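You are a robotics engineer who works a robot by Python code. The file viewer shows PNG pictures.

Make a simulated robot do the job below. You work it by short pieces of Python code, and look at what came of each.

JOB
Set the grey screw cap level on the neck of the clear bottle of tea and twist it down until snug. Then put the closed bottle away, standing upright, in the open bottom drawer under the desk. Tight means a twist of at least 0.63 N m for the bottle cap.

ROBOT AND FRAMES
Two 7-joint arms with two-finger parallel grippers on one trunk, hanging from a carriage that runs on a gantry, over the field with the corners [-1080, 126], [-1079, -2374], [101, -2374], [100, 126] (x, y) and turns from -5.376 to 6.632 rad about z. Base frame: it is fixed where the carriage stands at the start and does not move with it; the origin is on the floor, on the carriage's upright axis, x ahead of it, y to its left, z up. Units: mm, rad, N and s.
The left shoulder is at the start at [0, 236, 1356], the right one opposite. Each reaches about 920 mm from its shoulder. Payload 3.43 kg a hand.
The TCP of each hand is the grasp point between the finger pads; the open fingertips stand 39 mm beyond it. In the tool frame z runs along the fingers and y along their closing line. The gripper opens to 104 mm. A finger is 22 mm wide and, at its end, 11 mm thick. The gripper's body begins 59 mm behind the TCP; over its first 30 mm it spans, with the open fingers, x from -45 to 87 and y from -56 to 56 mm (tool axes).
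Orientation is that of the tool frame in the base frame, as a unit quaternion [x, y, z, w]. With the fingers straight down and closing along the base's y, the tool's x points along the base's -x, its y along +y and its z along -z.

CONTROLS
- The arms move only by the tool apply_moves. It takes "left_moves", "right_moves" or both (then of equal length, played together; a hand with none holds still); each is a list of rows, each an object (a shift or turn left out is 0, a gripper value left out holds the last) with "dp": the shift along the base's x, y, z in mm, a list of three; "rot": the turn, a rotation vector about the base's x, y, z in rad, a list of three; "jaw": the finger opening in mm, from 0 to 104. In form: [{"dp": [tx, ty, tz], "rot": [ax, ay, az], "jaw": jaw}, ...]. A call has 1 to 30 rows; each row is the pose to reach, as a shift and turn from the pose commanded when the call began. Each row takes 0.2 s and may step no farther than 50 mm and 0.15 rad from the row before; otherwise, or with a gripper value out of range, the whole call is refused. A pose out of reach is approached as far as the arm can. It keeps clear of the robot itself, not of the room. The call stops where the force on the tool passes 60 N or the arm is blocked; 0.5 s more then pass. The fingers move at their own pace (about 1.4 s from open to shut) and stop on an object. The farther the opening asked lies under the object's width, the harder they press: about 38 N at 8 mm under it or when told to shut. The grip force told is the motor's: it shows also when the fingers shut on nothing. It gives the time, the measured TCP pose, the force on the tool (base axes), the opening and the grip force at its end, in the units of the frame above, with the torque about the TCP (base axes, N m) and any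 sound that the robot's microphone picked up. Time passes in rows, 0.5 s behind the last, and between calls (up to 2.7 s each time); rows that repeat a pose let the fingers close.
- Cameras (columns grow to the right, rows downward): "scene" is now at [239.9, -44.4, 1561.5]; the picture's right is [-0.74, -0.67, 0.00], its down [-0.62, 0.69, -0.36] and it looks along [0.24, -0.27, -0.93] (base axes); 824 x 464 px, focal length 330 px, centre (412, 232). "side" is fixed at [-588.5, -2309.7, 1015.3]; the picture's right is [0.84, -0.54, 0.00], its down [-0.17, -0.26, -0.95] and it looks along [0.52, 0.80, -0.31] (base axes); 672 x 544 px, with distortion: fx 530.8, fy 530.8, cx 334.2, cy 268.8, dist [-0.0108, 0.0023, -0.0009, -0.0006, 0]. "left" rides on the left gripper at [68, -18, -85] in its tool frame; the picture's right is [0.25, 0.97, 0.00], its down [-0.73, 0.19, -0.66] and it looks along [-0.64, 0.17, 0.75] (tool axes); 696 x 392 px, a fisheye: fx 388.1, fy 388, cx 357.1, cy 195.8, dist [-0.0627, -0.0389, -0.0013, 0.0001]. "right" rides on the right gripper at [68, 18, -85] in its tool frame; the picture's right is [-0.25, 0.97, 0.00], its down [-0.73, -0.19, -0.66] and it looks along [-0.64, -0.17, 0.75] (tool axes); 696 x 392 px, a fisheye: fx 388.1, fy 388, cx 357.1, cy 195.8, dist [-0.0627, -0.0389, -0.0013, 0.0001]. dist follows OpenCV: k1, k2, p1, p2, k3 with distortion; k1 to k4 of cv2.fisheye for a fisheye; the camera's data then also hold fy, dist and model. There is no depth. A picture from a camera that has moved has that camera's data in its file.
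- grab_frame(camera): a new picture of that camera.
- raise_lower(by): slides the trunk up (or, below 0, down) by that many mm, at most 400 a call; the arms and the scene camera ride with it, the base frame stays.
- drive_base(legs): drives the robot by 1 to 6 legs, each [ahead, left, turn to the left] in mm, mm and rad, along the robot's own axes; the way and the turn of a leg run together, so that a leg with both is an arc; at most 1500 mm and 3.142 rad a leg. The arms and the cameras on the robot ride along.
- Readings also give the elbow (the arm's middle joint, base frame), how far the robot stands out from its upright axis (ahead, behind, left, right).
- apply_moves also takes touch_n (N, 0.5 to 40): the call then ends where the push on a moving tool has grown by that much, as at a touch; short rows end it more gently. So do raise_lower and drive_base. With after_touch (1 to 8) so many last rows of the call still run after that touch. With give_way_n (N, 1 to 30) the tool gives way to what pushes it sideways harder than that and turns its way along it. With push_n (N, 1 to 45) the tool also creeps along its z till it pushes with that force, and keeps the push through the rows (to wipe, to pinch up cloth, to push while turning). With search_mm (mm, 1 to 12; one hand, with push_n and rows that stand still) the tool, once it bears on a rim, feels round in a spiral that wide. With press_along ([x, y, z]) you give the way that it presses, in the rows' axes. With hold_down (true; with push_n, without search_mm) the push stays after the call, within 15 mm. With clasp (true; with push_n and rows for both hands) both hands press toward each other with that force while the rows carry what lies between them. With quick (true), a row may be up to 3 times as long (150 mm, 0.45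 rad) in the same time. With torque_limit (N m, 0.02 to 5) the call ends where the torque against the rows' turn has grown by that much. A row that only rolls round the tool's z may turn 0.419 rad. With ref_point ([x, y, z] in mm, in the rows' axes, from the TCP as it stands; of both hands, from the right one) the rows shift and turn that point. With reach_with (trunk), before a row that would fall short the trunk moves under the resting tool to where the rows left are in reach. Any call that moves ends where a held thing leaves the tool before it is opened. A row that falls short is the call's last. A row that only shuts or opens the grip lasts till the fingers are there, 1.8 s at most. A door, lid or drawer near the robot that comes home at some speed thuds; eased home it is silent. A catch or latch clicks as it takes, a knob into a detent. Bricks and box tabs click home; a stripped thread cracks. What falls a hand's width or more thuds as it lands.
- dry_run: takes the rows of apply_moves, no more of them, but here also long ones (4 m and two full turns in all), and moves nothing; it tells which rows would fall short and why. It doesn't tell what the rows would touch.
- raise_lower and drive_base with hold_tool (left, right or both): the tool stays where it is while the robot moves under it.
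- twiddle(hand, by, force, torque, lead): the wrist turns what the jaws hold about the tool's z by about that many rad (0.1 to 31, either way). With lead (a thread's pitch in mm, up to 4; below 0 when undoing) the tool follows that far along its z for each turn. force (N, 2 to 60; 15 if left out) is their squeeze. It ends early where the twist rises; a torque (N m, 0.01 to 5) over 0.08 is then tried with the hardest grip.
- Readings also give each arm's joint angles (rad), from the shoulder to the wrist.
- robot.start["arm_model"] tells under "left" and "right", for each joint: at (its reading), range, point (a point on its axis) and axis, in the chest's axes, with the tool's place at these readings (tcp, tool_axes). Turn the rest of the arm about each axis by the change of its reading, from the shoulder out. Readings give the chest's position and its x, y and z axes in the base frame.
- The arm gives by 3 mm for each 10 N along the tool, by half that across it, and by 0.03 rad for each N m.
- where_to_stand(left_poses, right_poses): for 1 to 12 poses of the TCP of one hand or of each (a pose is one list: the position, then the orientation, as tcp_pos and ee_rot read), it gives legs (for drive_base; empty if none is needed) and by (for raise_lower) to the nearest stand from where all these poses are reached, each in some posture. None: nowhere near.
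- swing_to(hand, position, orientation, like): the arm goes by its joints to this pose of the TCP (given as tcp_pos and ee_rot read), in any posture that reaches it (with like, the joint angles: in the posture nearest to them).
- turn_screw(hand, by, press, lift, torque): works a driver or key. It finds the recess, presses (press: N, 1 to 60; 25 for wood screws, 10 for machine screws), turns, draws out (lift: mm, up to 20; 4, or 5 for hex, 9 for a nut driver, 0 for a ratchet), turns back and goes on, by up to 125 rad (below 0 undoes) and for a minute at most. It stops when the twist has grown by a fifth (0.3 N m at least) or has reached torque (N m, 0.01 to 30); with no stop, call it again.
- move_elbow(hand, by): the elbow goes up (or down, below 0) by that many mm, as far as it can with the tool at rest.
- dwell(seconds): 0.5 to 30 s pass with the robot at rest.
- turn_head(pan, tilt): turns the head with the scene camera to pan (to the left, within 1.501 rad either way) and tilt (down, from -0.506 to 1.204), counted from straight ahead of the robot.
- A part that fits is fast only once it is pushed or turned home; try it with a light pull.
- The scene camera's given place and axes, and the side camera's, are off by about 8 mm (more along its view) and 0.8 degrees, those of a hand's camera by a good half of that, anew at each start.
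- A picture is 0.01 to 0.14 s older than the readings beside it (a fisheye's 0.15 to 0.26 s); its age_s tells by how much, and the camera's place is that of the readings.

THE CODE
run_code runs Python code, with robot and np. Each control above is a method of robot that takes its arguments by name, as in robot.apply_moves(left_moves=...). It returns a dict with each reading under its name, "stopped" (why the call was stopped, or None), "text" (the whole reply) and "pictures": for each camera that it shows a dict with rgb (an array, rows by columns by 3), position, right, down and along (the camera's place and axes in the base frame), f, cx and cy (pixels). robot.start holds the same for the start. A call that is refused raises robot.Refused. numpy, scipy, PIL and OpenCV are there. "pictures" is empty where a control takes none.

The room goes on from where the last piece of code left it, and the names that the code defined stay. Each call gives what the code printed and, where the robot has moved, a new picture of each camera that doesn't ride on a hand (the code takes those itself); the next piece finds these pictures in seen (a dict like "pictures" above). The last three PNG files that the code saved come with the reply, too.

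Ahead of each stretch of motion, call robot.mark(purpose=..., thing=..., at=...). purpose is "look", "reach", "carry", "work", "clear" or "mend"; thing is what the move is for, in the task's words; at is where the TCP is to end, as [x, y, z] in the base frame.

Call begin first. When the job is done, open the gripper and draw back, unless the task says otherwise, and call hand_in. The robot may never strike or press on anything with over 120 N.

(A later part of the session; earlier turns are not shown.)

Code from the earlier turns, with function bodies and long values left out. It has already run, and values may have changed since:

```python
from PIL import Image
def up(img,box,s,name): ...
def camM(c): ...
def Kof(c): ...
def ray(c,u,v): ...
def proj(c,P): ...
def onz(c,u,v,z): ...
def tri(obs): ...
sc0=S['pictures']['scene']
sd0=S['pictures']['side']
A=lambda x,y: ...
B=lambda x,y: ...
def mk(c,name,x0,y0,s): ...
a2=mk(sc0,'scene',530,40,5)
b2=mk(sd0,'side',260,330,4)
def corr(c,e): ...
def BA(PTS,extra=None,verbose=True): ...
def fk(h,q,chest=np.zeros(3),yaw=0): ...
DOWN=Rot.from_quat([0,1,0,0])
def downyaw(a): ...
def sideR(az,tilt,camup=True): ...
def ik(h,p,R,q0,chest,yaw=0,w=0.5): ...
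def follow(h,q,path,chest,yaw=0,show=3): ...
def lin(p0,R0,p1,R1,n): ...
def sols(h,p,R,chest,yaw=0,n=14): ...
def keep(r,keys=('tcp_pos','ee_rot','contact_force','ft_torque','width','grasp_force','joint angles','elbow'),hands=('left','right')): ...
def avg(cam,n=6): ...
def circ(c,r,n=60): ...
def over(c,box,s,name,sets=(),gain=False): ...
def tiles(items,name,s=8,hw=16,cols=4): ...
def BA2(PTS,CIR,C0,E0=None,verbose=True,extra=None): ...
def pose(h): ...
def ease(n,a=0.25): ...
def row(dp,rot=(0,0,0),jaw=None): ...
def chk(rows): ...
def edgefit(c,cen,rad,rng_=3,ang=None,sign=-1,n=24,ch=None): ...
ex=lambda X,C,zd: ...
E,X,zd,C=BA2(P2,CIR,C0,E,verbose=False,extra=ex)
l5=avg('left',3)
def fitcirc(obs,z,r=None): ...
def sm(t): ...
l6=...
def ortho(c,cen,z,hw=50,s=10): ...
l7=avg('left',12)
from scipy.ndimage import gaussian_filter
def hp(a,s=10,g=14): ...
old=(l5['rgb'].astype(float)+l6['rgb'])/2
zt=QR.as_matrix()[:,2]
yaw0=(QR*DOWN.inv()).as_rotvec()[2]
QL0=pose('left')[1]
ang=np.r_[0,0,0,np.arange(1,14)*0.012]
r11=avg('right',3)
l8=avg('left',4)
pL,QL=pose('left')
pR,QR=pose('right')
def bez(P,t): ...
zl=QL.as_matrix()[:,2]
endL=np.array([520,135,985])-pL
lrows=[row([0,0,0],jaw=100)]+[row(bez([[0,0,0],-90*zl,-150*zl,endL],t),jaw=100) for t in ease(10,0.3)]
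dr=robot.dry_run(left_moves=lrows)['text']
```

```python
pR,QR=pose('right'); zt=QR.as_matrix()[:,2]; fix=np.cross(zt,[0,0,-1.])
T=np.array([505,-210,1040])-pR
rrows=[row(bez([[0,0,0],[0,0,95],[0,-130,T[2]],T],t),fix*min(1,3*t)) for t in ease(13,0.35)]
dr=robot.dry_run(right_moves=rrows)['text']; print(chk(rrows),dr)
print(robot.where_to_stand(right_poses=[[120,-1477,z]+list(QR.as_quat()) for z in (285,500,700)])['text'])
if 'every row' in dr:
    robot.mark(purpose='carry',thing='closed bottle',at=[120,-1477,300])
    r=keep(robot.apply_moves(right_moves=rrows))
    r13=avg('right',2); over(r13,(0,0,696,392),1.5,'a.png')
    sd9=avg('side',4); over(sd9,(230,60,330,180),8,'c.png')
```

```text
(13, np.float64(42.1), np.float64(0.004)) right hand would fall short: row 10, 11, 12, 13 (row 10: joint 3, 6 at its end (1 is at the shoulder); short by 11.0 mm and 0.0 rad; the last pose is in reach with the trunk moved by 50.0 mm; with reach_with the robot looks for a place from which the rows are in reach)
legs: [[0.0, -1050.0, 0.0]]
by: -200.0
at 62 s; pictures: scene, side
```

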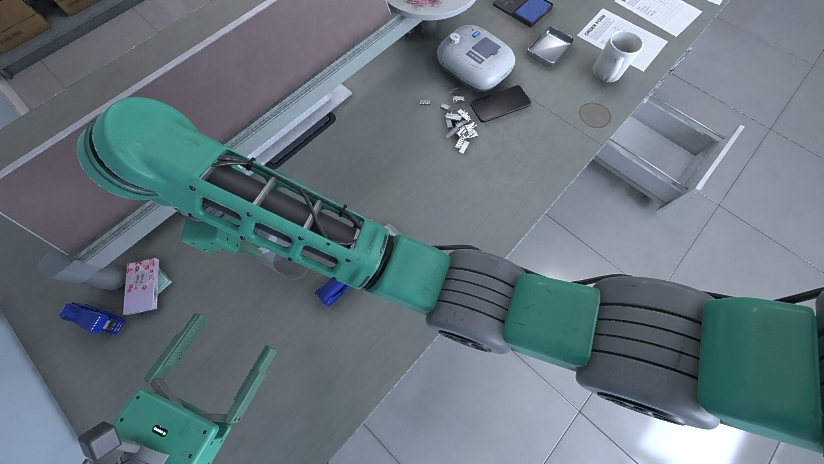

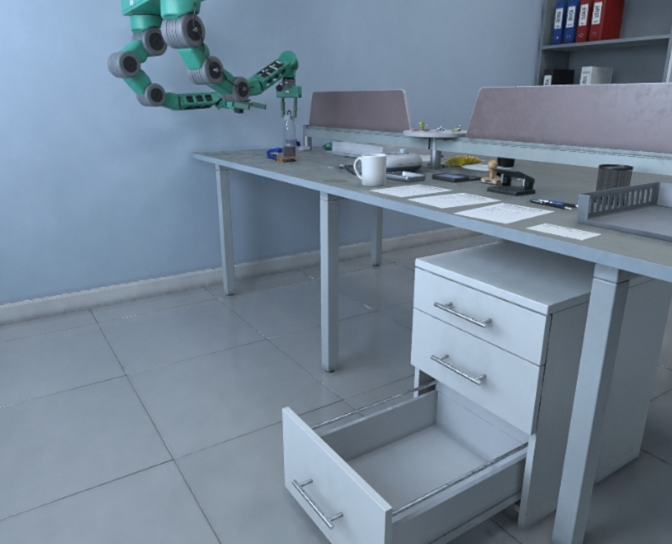

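```python
T=np.array([525,-220,1010])-pR
rrows=[row(bez([[0,0,0],[0,0,110],[5,-150,75],T],t),fix*min(1,3*t)) for t in ease(13,0.35)]
for a in rrows: print((pR+a['dp']-[0,0,211.7+6]).round(),end=' ')
dr=robot.dry_run(right_moves=rrows)['text']; print(chk(rrows),dr)
if 'every row' in dr:
    robot.mark(purpose='carry',thing='closed bottle',at=[120,-1477,300])
    r=keep(robot.apply_moves(right_moves=rrows))
    r13=avg('right',2); over(r13,(0,0,696,392),1.5,'a.png')
    sd9=avg('side',4); over(sd9,(230,60,330,180),8,'c.png')
```

```text
[650.  -4. 750.] [650.  -5. 761.] [650. -10. 778.] [649. -21. 797.] [647. -43. 812.] [641. -71. 819.] [ 630. -104.  821.] [ 613. -138.  817.] [ 589. -170.  809.] [ 565. -194.  802.] [ 544. -209.  797.] [ 530. -217.  793.] [ 525. -220.  792.] (13, np.float64(41.2), np.float64(0.004)) every row is in reach
t: 65.9
left_tcp_pos: [519.1, 132.2, 984.9]
left_ee_rot: [0.622, -0.428, 0.54, 0.371]
left_contact_force: [-0.3, 0.6, 0.0]
left_ft_torque: [0.0, 0.05, -0.01]
left_width: 100.0
left_grasp_force: 0.1
left_joint angles: [0.264, -0.927, 1.443, 1.107, 1.977, -1.78, 2.189]
left_elbow: [77.8, 230.0, 1034.1]
right_tcp_pos: [521.8, -223.8, 999.6]
right_ee_rot: [-0.366, 0.931, -0.005, -0.003]
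right_contact_force: [-0.4, 0.7, -2.3]
right_ft_torque: [0.01, -0.01, 0.01]
right_width: 48.6
right_grasp_force: 38.6
right_joint angles: [-0.037, -0.534, 1.621, 0.969, 1.834, 2.859, 1.129]
right_elbow: [169.9, -232.4, 1070.9]
right joints allow a turn about the tool's z of: [1.745, -4.189]
trunk travel left (down, up): [-267.0, 373.0]
robot x, y, heading: [95.6, 2.5, -0.001]
stands out: [496.0, 209.0, 385.0, 309.0]
chest position: [92.5, 0.1, 1253.6]
chest axes: [[1.0, 0.0, -0.0001], [0.0, 1.0, 0.0], [0.0001, 0.0, 1.0]]
head pan, tilt: [-0.84, 1.201]
at 66 s; pictures: scene, side, a.png, c.png
```

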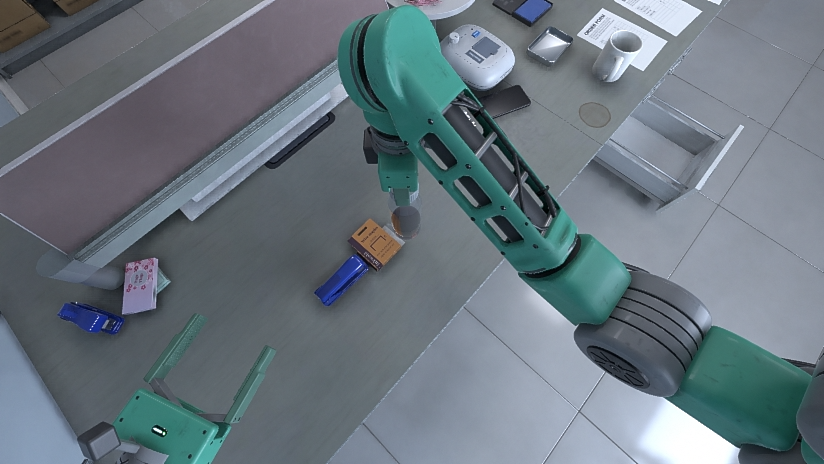

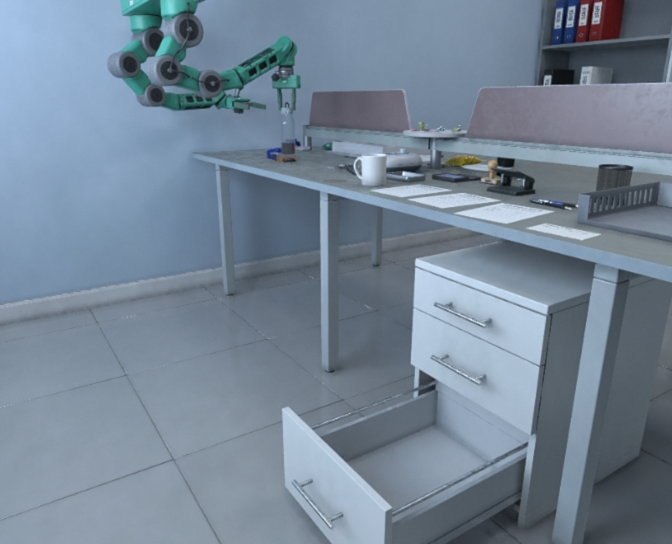

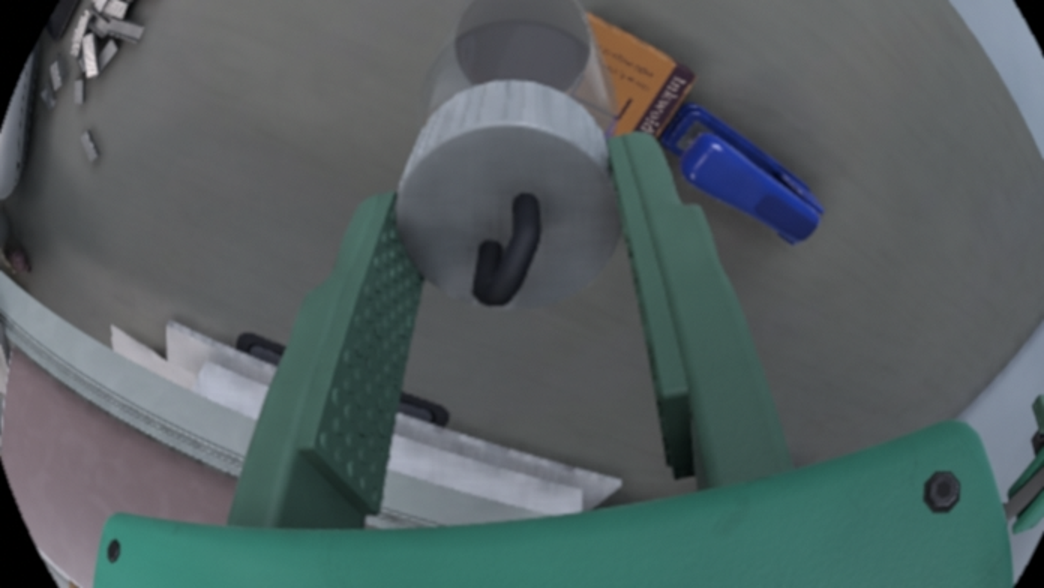

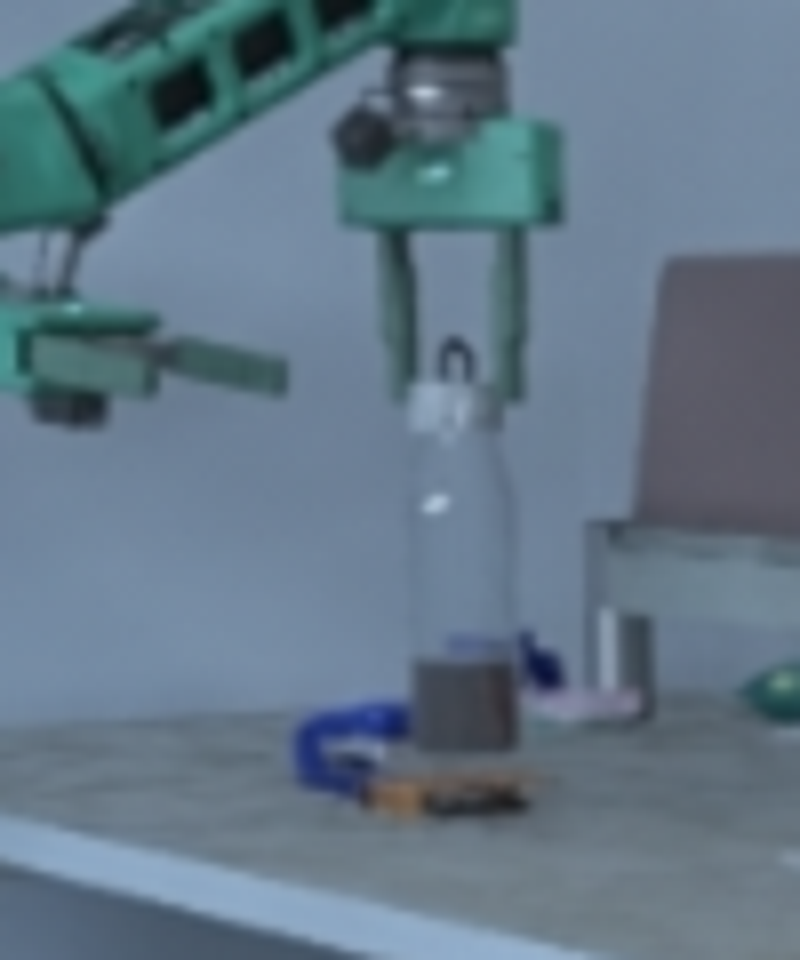

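```python
r=keep(robot.drive_base(legs=[[-406,-1253,0]]))
r14=avg('right',3); over(r14,(0,0,696,392),2,'a.png')
sc6=avg('scene',2); over(sc6,(0,0,824,464),2,'b.png')
```

```text
t: 99.5
left_tcp_pos: [130.5, -1115.0, 985.7]
left_ee_rot: [0.626, -0.421, 0.545, 0.366]
left_contact_force: [0.7, 0.7, 0.5]
left_ft_torque: [0.0, 0.03, -0.01]
left_width: 100.0
left_grasp_force: 0.2
left_joint angles: [0.264, -0.927, 1.443, 1.107, 1.977, -1.78, 2.189]
left_elbow: [-311.8, -1029.2, 1032.3]
right_tcp_pos: [141.3, -1470.3, 999.3]
right_ee_rot: [-0.375, 0.927, -0.005, -0.004]
right_contact_force: [-0.3, 1.2, -2.4]
right_ft_torque: [-0.03, 0.03, 0.02]
right_width: 48.6
right_grasp_force: 37.9
right_joint angles: [-0.037, -0.538, 1.62, 0.972, 1.834, 2.859, 1.131]
right_elbow: [-207.2, -1489.7, 1072.1]
trunk travel left (down, up): [-266.0, 374.0]
robot x, y, heading: [-294.7, -1254.1, 0.025]
stands out: [496.0, 209.0, 385.0, 309.0]
chest position: [-290.8, -1257.2, 1252.7]
chest axes: [[0.9998, 0.0213, 0.0], [-0.0213, 0.9998, 0.0002], [0.0, -0.0002, 1.0]]
head pan, tilt: [-0.84, 1.201]
at 99 s; pictures: scene, side, a.png, b.png
```

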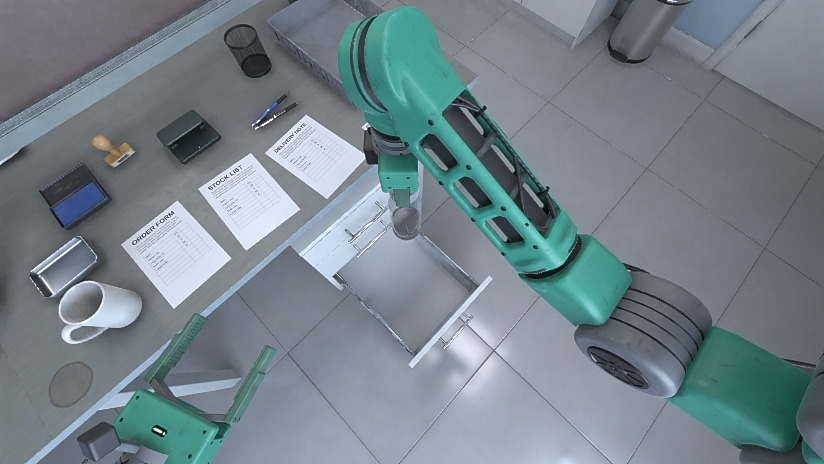

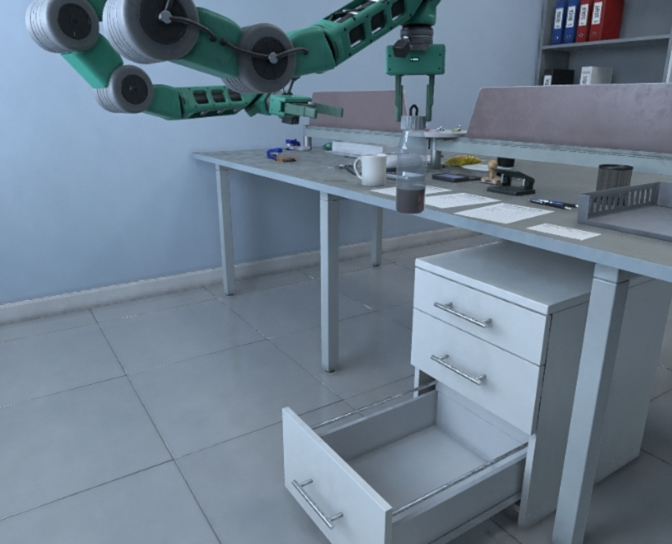

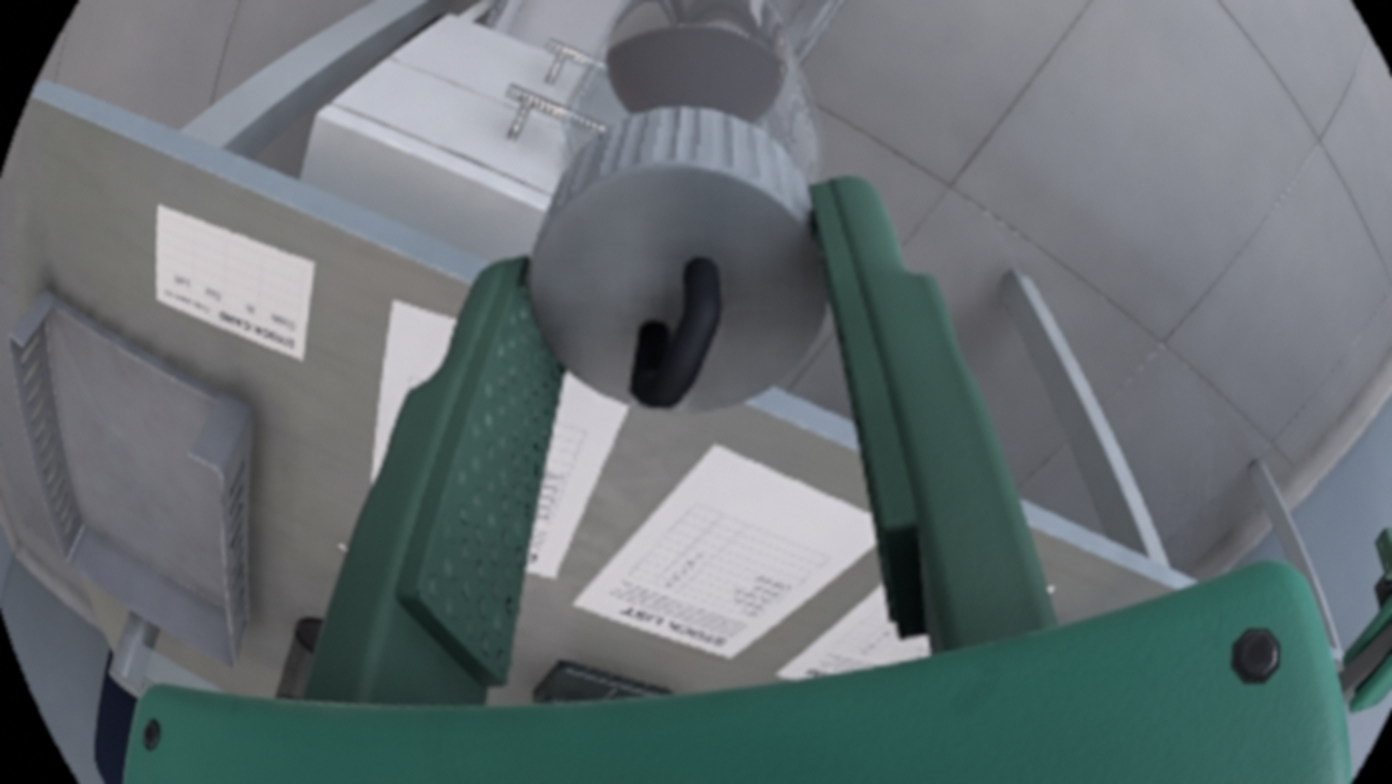

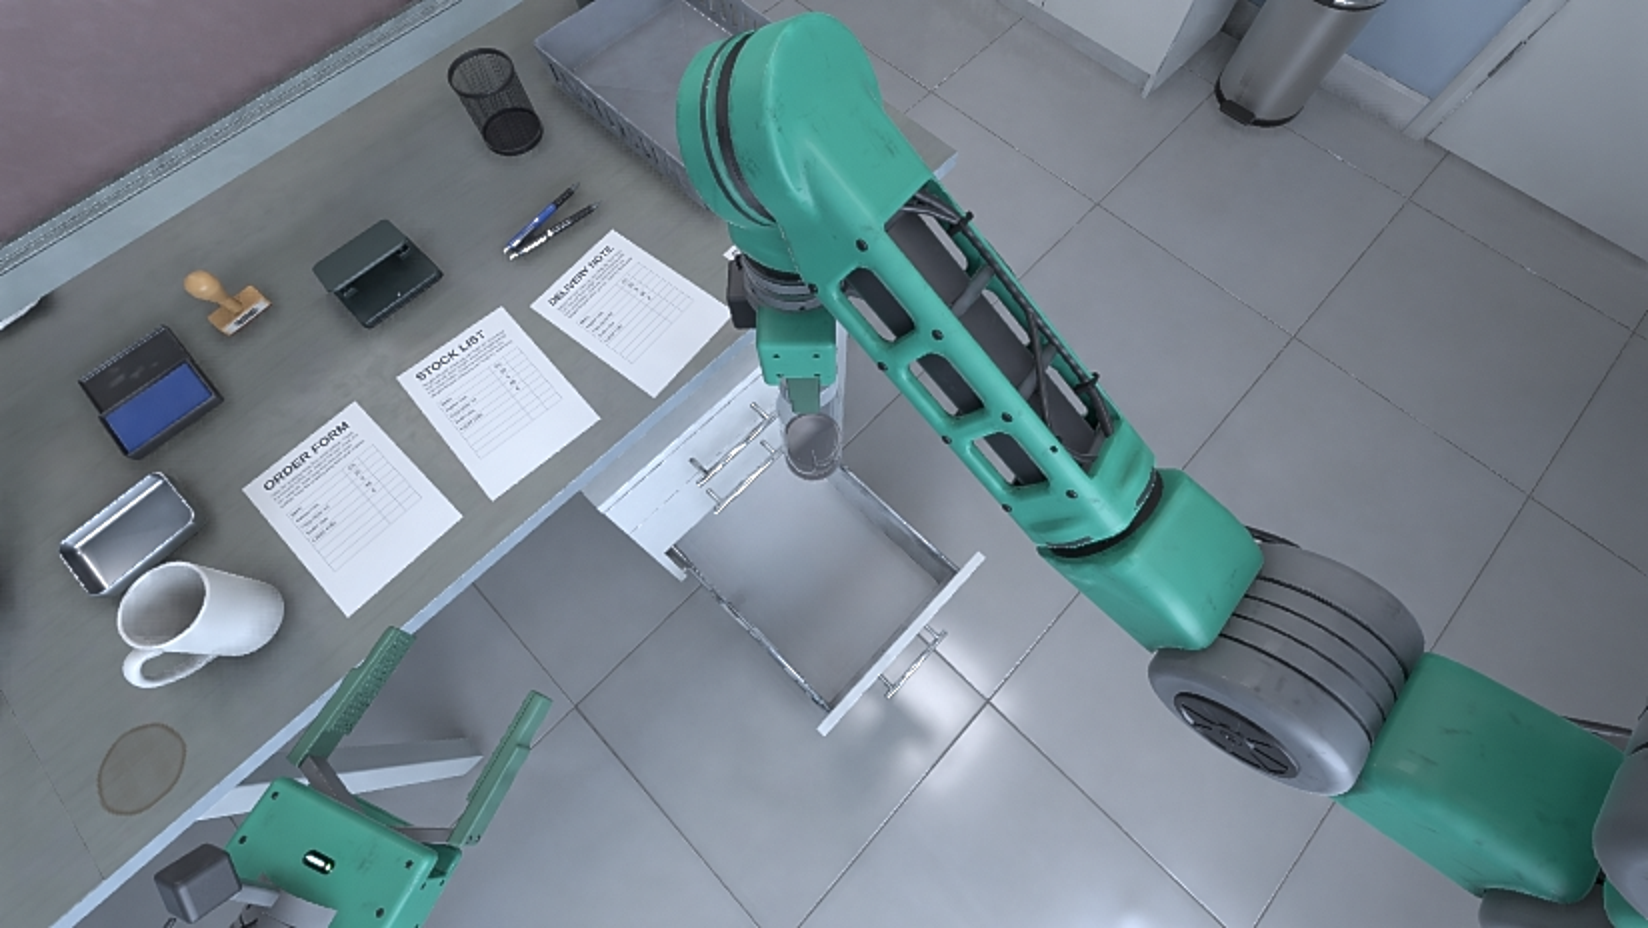

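```python
sdc=corr(sd0,E['side']); scc=corr(sc0,E['scene']); s6=corr(sc6,E['scene'])
print('front',onz(s6,824/2,737/2,279),onz(s6,985/2,557/2,279),'edge',onz(s6,580/2,473/2,752),onz(s6,200/2,790/2,752))
print('wall top -y front',tri([(scc,*a2(758,514)[2:]),(s6,951/2,578/2)]))
print('floor corner -y front',tri([(scc,*a2(662,578)[2:]),(s6,938/2,583/2)]))
for z in (60,75,90): print(z,onz(scc,*a2(662,578)[2:],z),onz(sdc,*b2(702,381)[2:],z),onz(sdc,*b2(350,525)[2:],z))
print('rail +y',tri([(scc,*a2(600,735)[2:]),(s6,829/2,706/2)]))
r=keep(robot.raise_lower(by=-258))
r15=avg('right',3); over(r15,(0,0,696,392),1.5,'a.png')
```

```text
front [  -72.778 -1266.605   279.   ] [  -70.241 -1681.789   279.   ] edge [  324.392 -1283.442   752.   ] [ 329.459 -831.399  752.   ]
wall top -y front (array([  -47.2, -1630. ,   209.9]), [4.6, 4.6])
floor corner -y front (array([  -37.1, -1636.1,    86.4]), [2.9, 2.9])
60 [  -39.331 -1665.588    60.   ] [  440.13  -1295.426    60.   ] [  116.046 -1289.903    60.   ]
75 [  -36.466 -1649.287    75.   ] [  423.976 -1311.344    75.   ] [  104.986 -1305.908    75.   ]
90 [  -33.602 -1632.985    90.   ] [  407.821 -1327.263    90.   ] [   93.927 -1321.914    90.   ]
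rail +y (array([  -47.9, -1306.3,   216.3]), [2.5, 2.5])
t: 102.9
left_tcp_pos: [130.6, -1116.6, 729.1]
left_ee_rot: [0.626, -0.421, 0.545, 0.365]
left_contact_force: [0.6, 0.0, 0.6]
left_ft_torque: [0.04, 0.03, -0.01]
left_width: 100.0
left_grasp_force: 0.1
left_joint angles: [0.265, -0.915, 1.421, 1.122, 1.979, -1.782, 2.194]
left_elbow: [-312.7, -1026.7, 773.9]
right_tcp_pos: [140.6, -1470.1, 741.4]
right_ee_rot: [-0.375, 0.927, -0.006, -0.005]
right_contact_force: [0.2, 0.4, -2.8]
right_ft_torque: [0.02, -0.02, 0.0]
right_width: 48.6
right_grasp_force: 38.1
right_joint angles: [-0.037, -0.534, 1.604, 0.984, 1.836, 2.857, 1.131]
right_elbow: [-207.9, -1487.2, 814.3]
trunk travel left (down, up): [-8.0, 632.0]
robot x, y, heading: [-294.7, -1254.1, 0.025]
stands out: [496.0, 208.0, 385.0, 309.0]
chest position: [-291.7, -1257.6, 997.1]
chest axes: [[0.9998, 0.0213, -0.0001], [-0.0213, 0.9998, 0.0], [0.0001, 0.0, 1.0]]
head pan, tilt: [-0.84, 1.201]
at 103 s; pictures: scene, side, a.png
```

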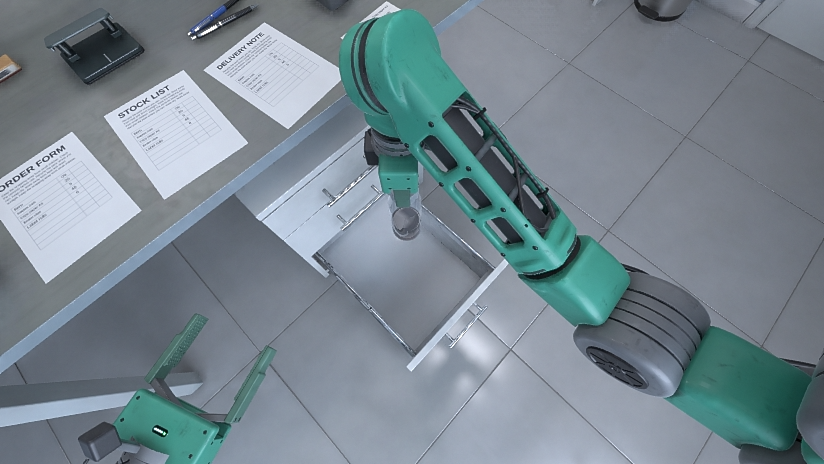

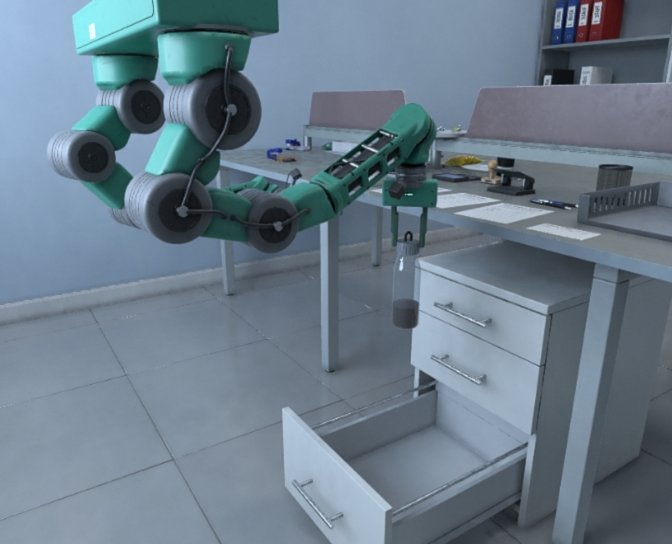

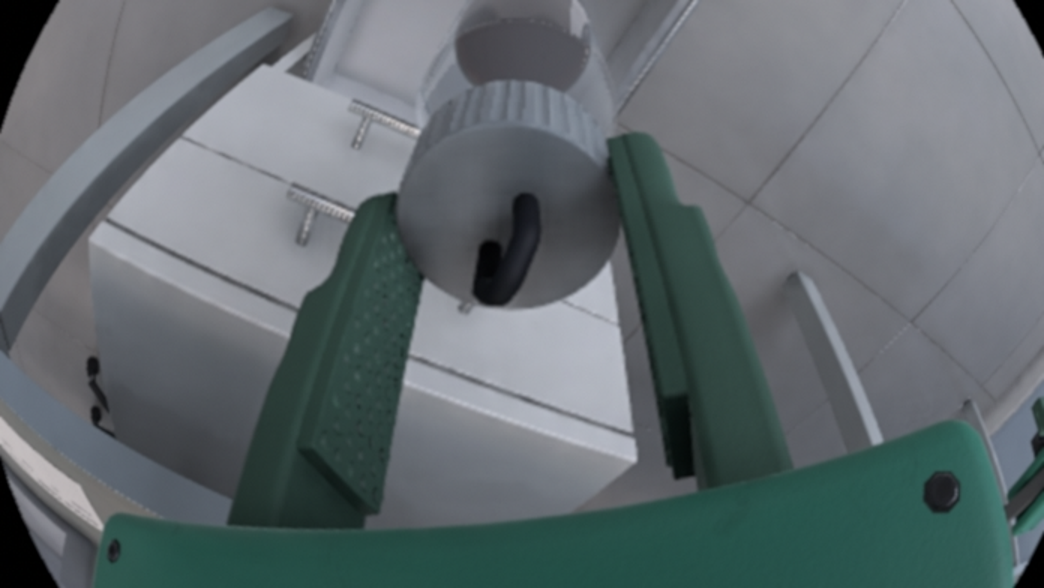

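```python
pR,QR=pose('right'); zt=QR.as_matrix()[:,2]; fix=np.cross(zt,[0,0,-1.]); print(fix)
T=np.array([125,-1474,325])-pR
rrows=[row(T*t,fix*t) for t in ease(14,0.33)]
dr=robot.dry_run(right_moves=rrows+[row(T+[0,0,-45],fix)])['text']; print(chk(rrows),dr)
if 'every row' in dr:
    robot.mark(purpose='carry',thing='closed bottle',at=[125,-1474,295])
    r=robot.apply_moves(right_moves=rrows); print(r['stopped'],r['right_tcp_pos'],r['right_ee_rot'],r['right_contact_force'])
    if r['stopped'] is None and r['right_contact_force'][2]<0:
        r=keep(robot.apply_moves(right_moves=[row([0,0,-z]) for z in np.r_[5,10,15,19,np.arange(22,50,2.5)]],touch_n=3.5))
    sd10=avg('side',3); over(sd10,(270,300,550,544),4,'a.png')
    r16=avg('right',3); over(r16,(0,0,696,392),1.5,'b.png')
```

```text
[ 0.015 -0.005  0.   ]
(14, np.float64(44.3), np.float64(0.002)) every row is in reach
None [127.1, -1474.9, 325.1] [-0.374, 0.927, -0.001, 0.002] [0.1, 0.1, -2.0]
t: 110.1
left_tcp_pos: [130.7, -1115.0, 726.1]
left_ee_rot: [0.626, -0.421, 0.545, 0.366]
left_contact_force: [-1.2, 0.6, 0.2]
left_ft_torque: [-0.01, -0.03, 0.01]
left_width: 100.0
left_grasp_force: 0.0
left_joint angles: [0.265, -0.934, 1.452, 1.107, 1.979, -1.782, 2.192]
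left_elbow: [-312.7, -1026.7, 773.9]
right_tcp_pos: [127.0, -1474.8, 287.2]
right_ee_rot: [-0.374, 0.927, -0.001, 0.002]
right_contact_force: [-0.6, -0.5, -2.5]
right_ft_torque: [0.01, 0.0, -0.01]
right_width: 48.6
right_grasp_force: 38.0
right_joint angles: [-0.023, -0.023, 0.346, 0.827, 2.759, 1.353, 2.037]
right_elbow: [-204.5, -1488.8, 690.3]
right joints allow a turn about the tool's z of: [0.873, -5.061]
trunk travel left (down, up): [-6.0, 634.0]
robot x, y, heading: [-294.8, -1254.1, 0.025]
stands out: [495.0, 210.0, 385.0, 308.0]
chest position: [-290.9, -1257.6, 992.2]
chest axes: [[0.9998, 0.0213, -0.0003], [-0.0213, 0.9998, 0.0001], [0.0003, 0.0, 1.0]]
head pan, tilt: [-0.84, 1.201]
stopped in row 13 (right hand): the force on the tool changed by as much as was asked; the commanded pose now lies on the row's line, as far along as the tool got
at 110 s; pictures: scene, side, a.png, b.png
```

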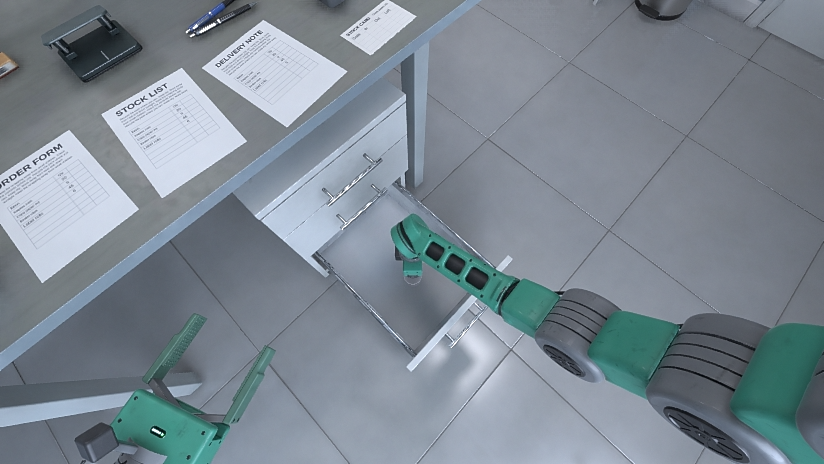

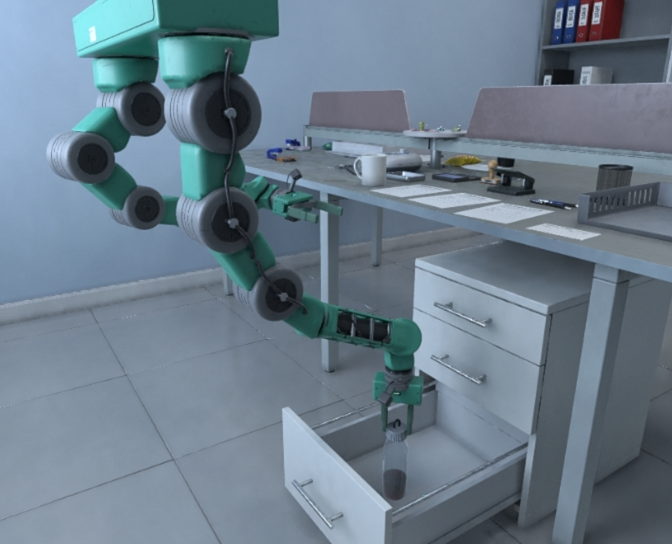

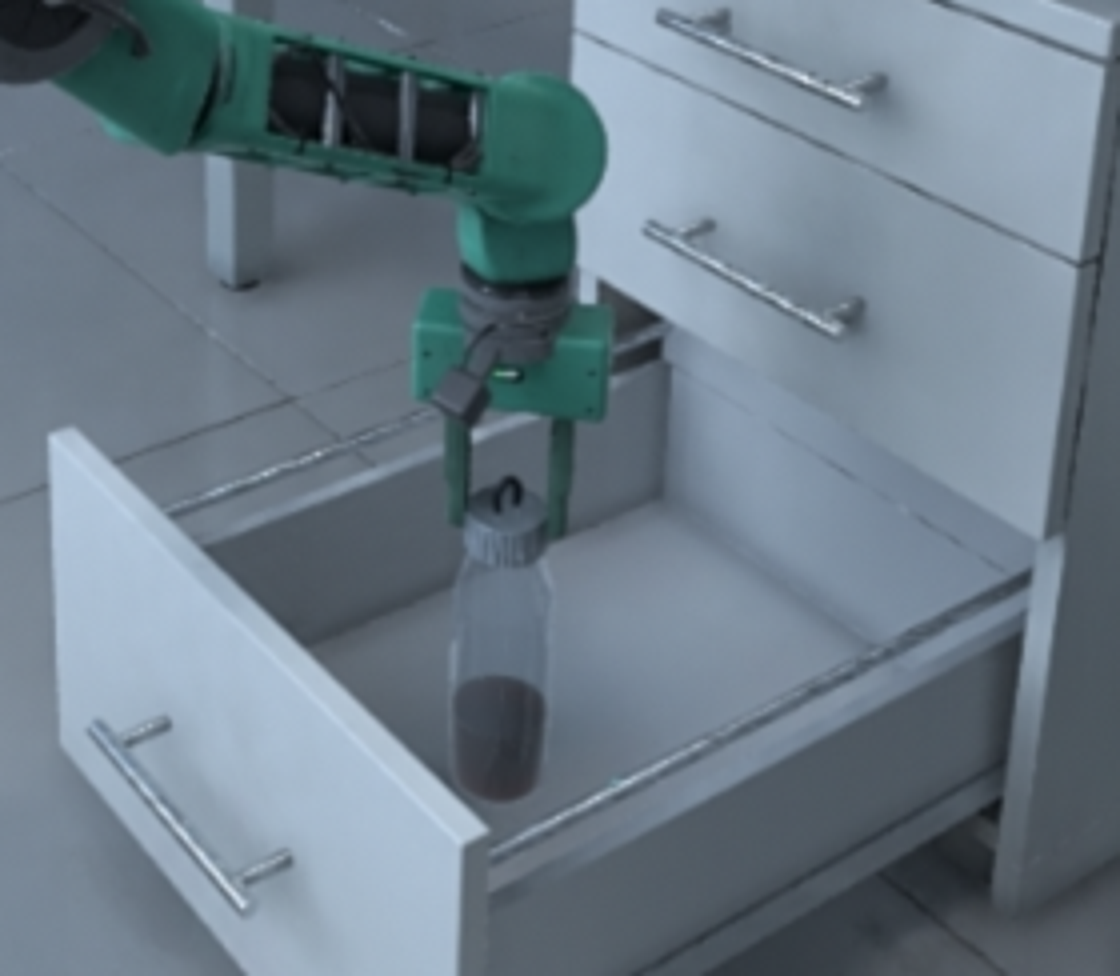

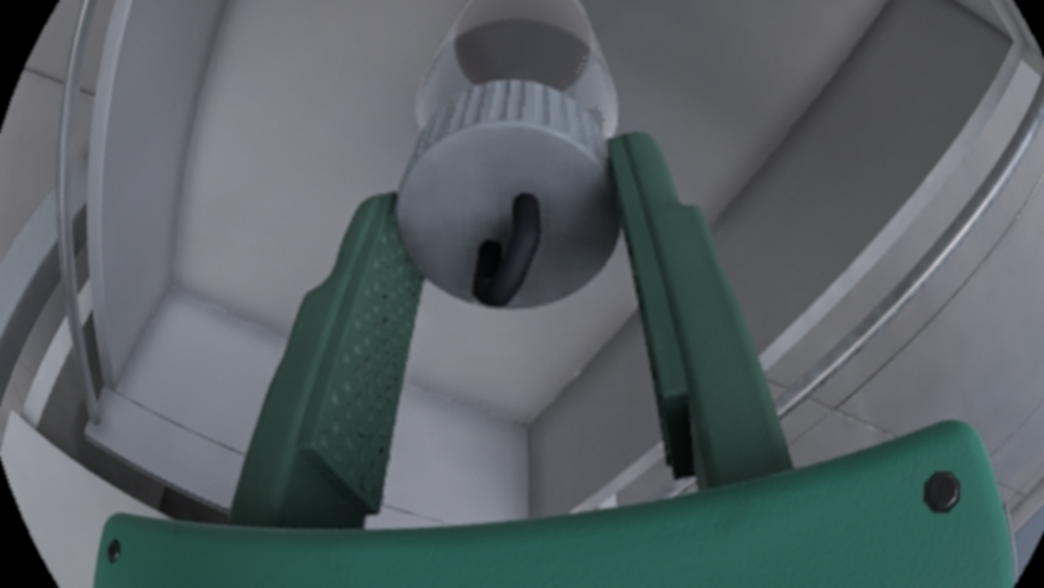

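```python
r=robot.apply_moves(right_moves=[row([0,0,-1.3])]); print(r['stopped'],r['right_tcp_pos'],r['right_contact_force'],r['right_ft_torque'])
if r['right_contact_force'][2]>-1.0:
    robot.mark(purpose='clear',thing='closed bottle',at=[90,-1475,540])
    rrows=[row([0,0,0],jaw=78)]+[row(bez([[0,0,0],[0,0,150],[-37,0,254]],t),jaw=78) for t in ease(10,0.35)]
    r=keep(robot.apply_moves(right_moves=rrows))
sd11=avg('side',3); over(sd11,(270,300,550,544),4,'a.png')
r17=avg('right',3); over(r17,(0,0,696,392),1.5,'b.png')
```

```text
None [126.2, -1475.5, 286.7] [0.4, 0.9, -0.9] [-0.01, 0.04, 0.01]
t: 114.4
left_tcp_pos: [131.1, -1115.1, 726.3]
left_ee_rot: [0.626, -0.421, 0.545, 0.366]
left_contact_force: [-1.1, 0.9, 0.2]
left_ft_torque: [0.0, 0.0, 0.01]
left_width: 100.0
left_grasp_force: 0.1
left_joint angles: [0.265, -0.934, 1.452, 1.107, 1.979, -1.782, 2.192]
left_elbow: [-312.7, -1026.7, 773.9]
right_tcp_pos: [88.6, -1474.4, 540.2]
right_ee_rot: [-0.374, 0.927, -0.001, 0.001]
right_contact_force: [-1.1, 0.4, -0.6]
right_ft_torque: [0.02, 0.0, -0.04]
right_width: 78.2
right_grasp_force: 0.0
right_joint angles: [-0.028, -0.567, 0.88, 1.464, 2.353, 2.217, 1.635]
right_elbow: [-287.3, -1492.8, 712.4]
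right joints allow a turn about the tool's z of: [1.396, -4.712]
trunk travel left (down, up): [-6.0, 634.0]
robot x, y, heading: [-294.7, -1254.1, 0.025]
stands out: [496.0, 209.0, 385.0, 309.0]
chest position: [-290.6, -1257.7, 992.3]
chest axes: [[0.9998, 0.0213, 0.0], [-0.0213, 0.9998, 0.0], [0.0, 0.0, 1.0]]
head pan, tilt: [-0.84, 1.201]
at 114 s; pictures: scene, side, a.png, b.png
```

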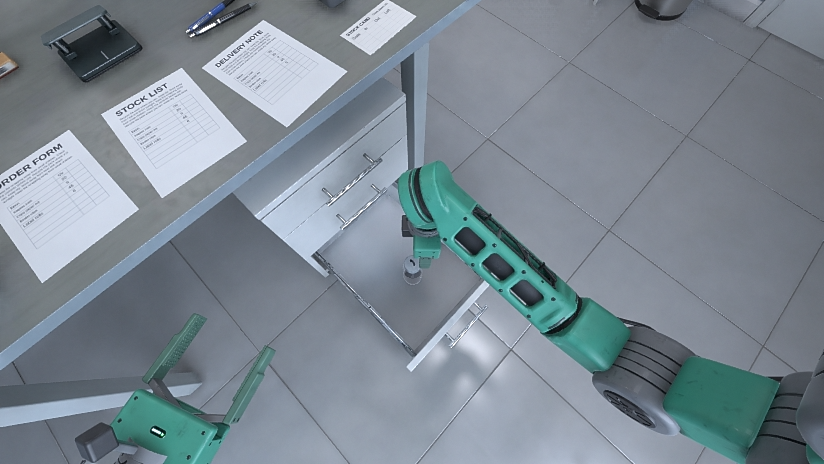

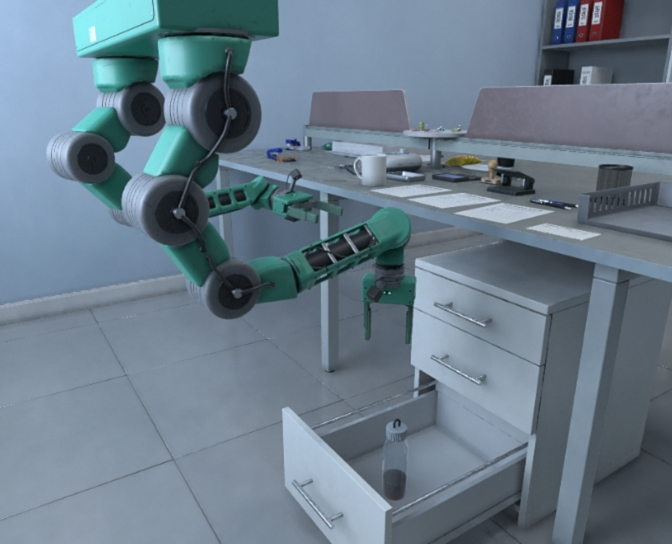

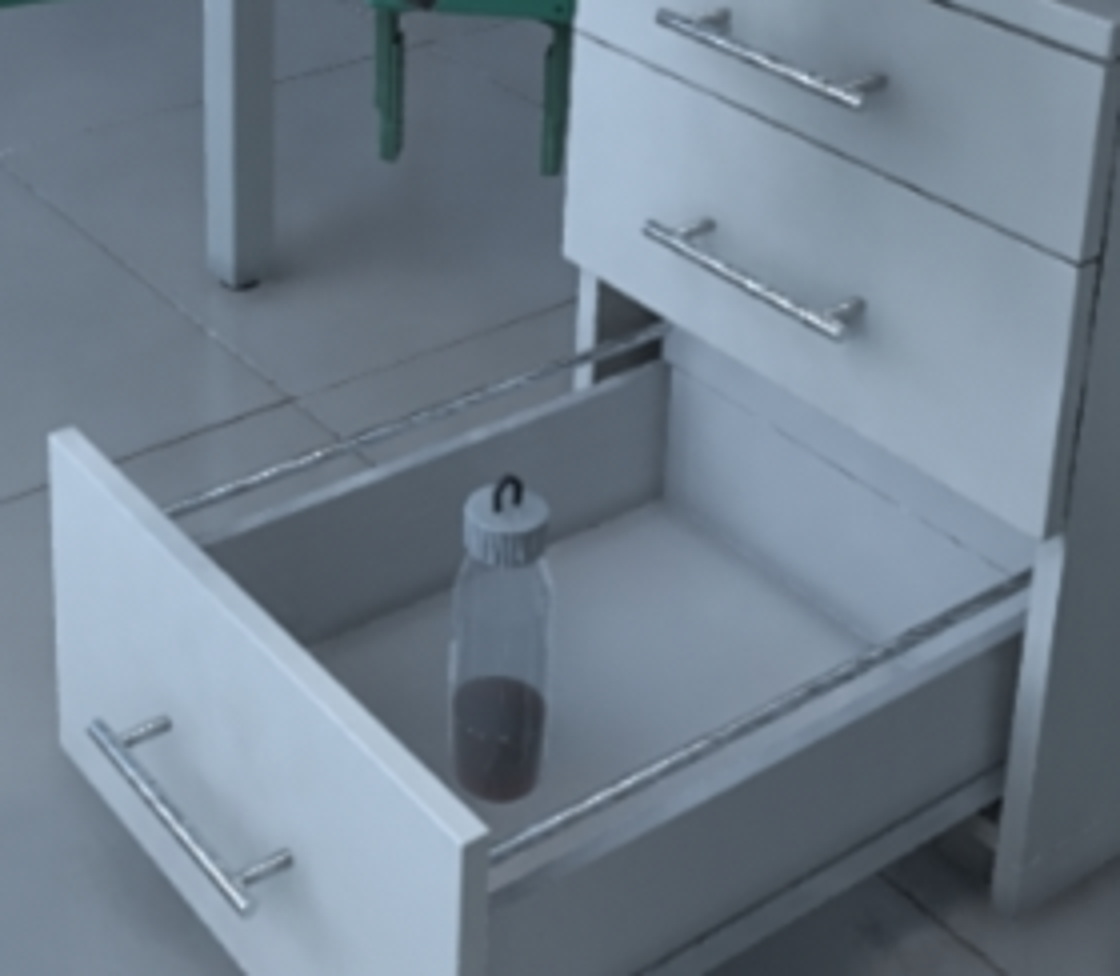

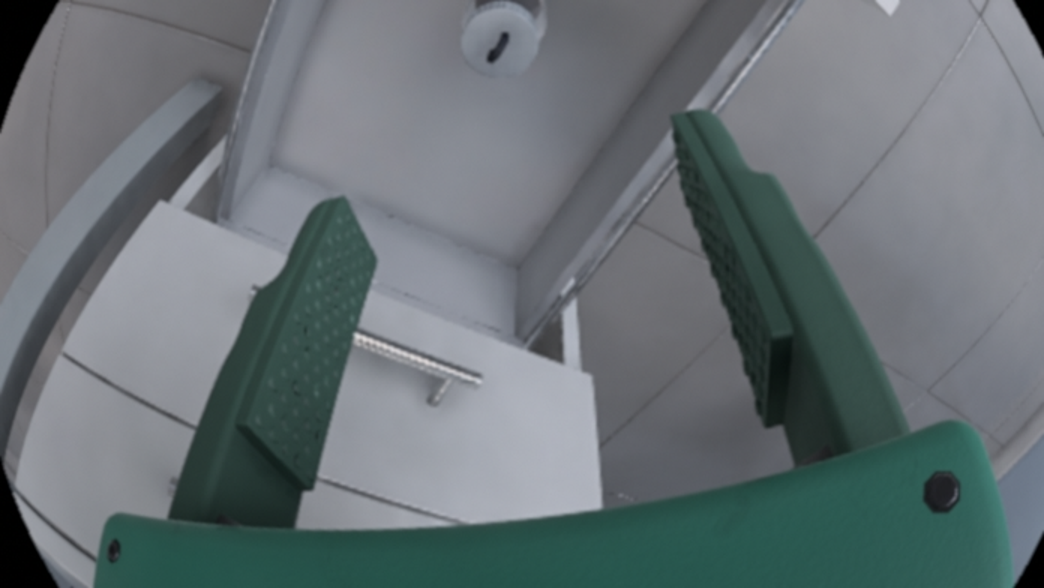

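Request:
hand_in()

```text
Handed in.
```

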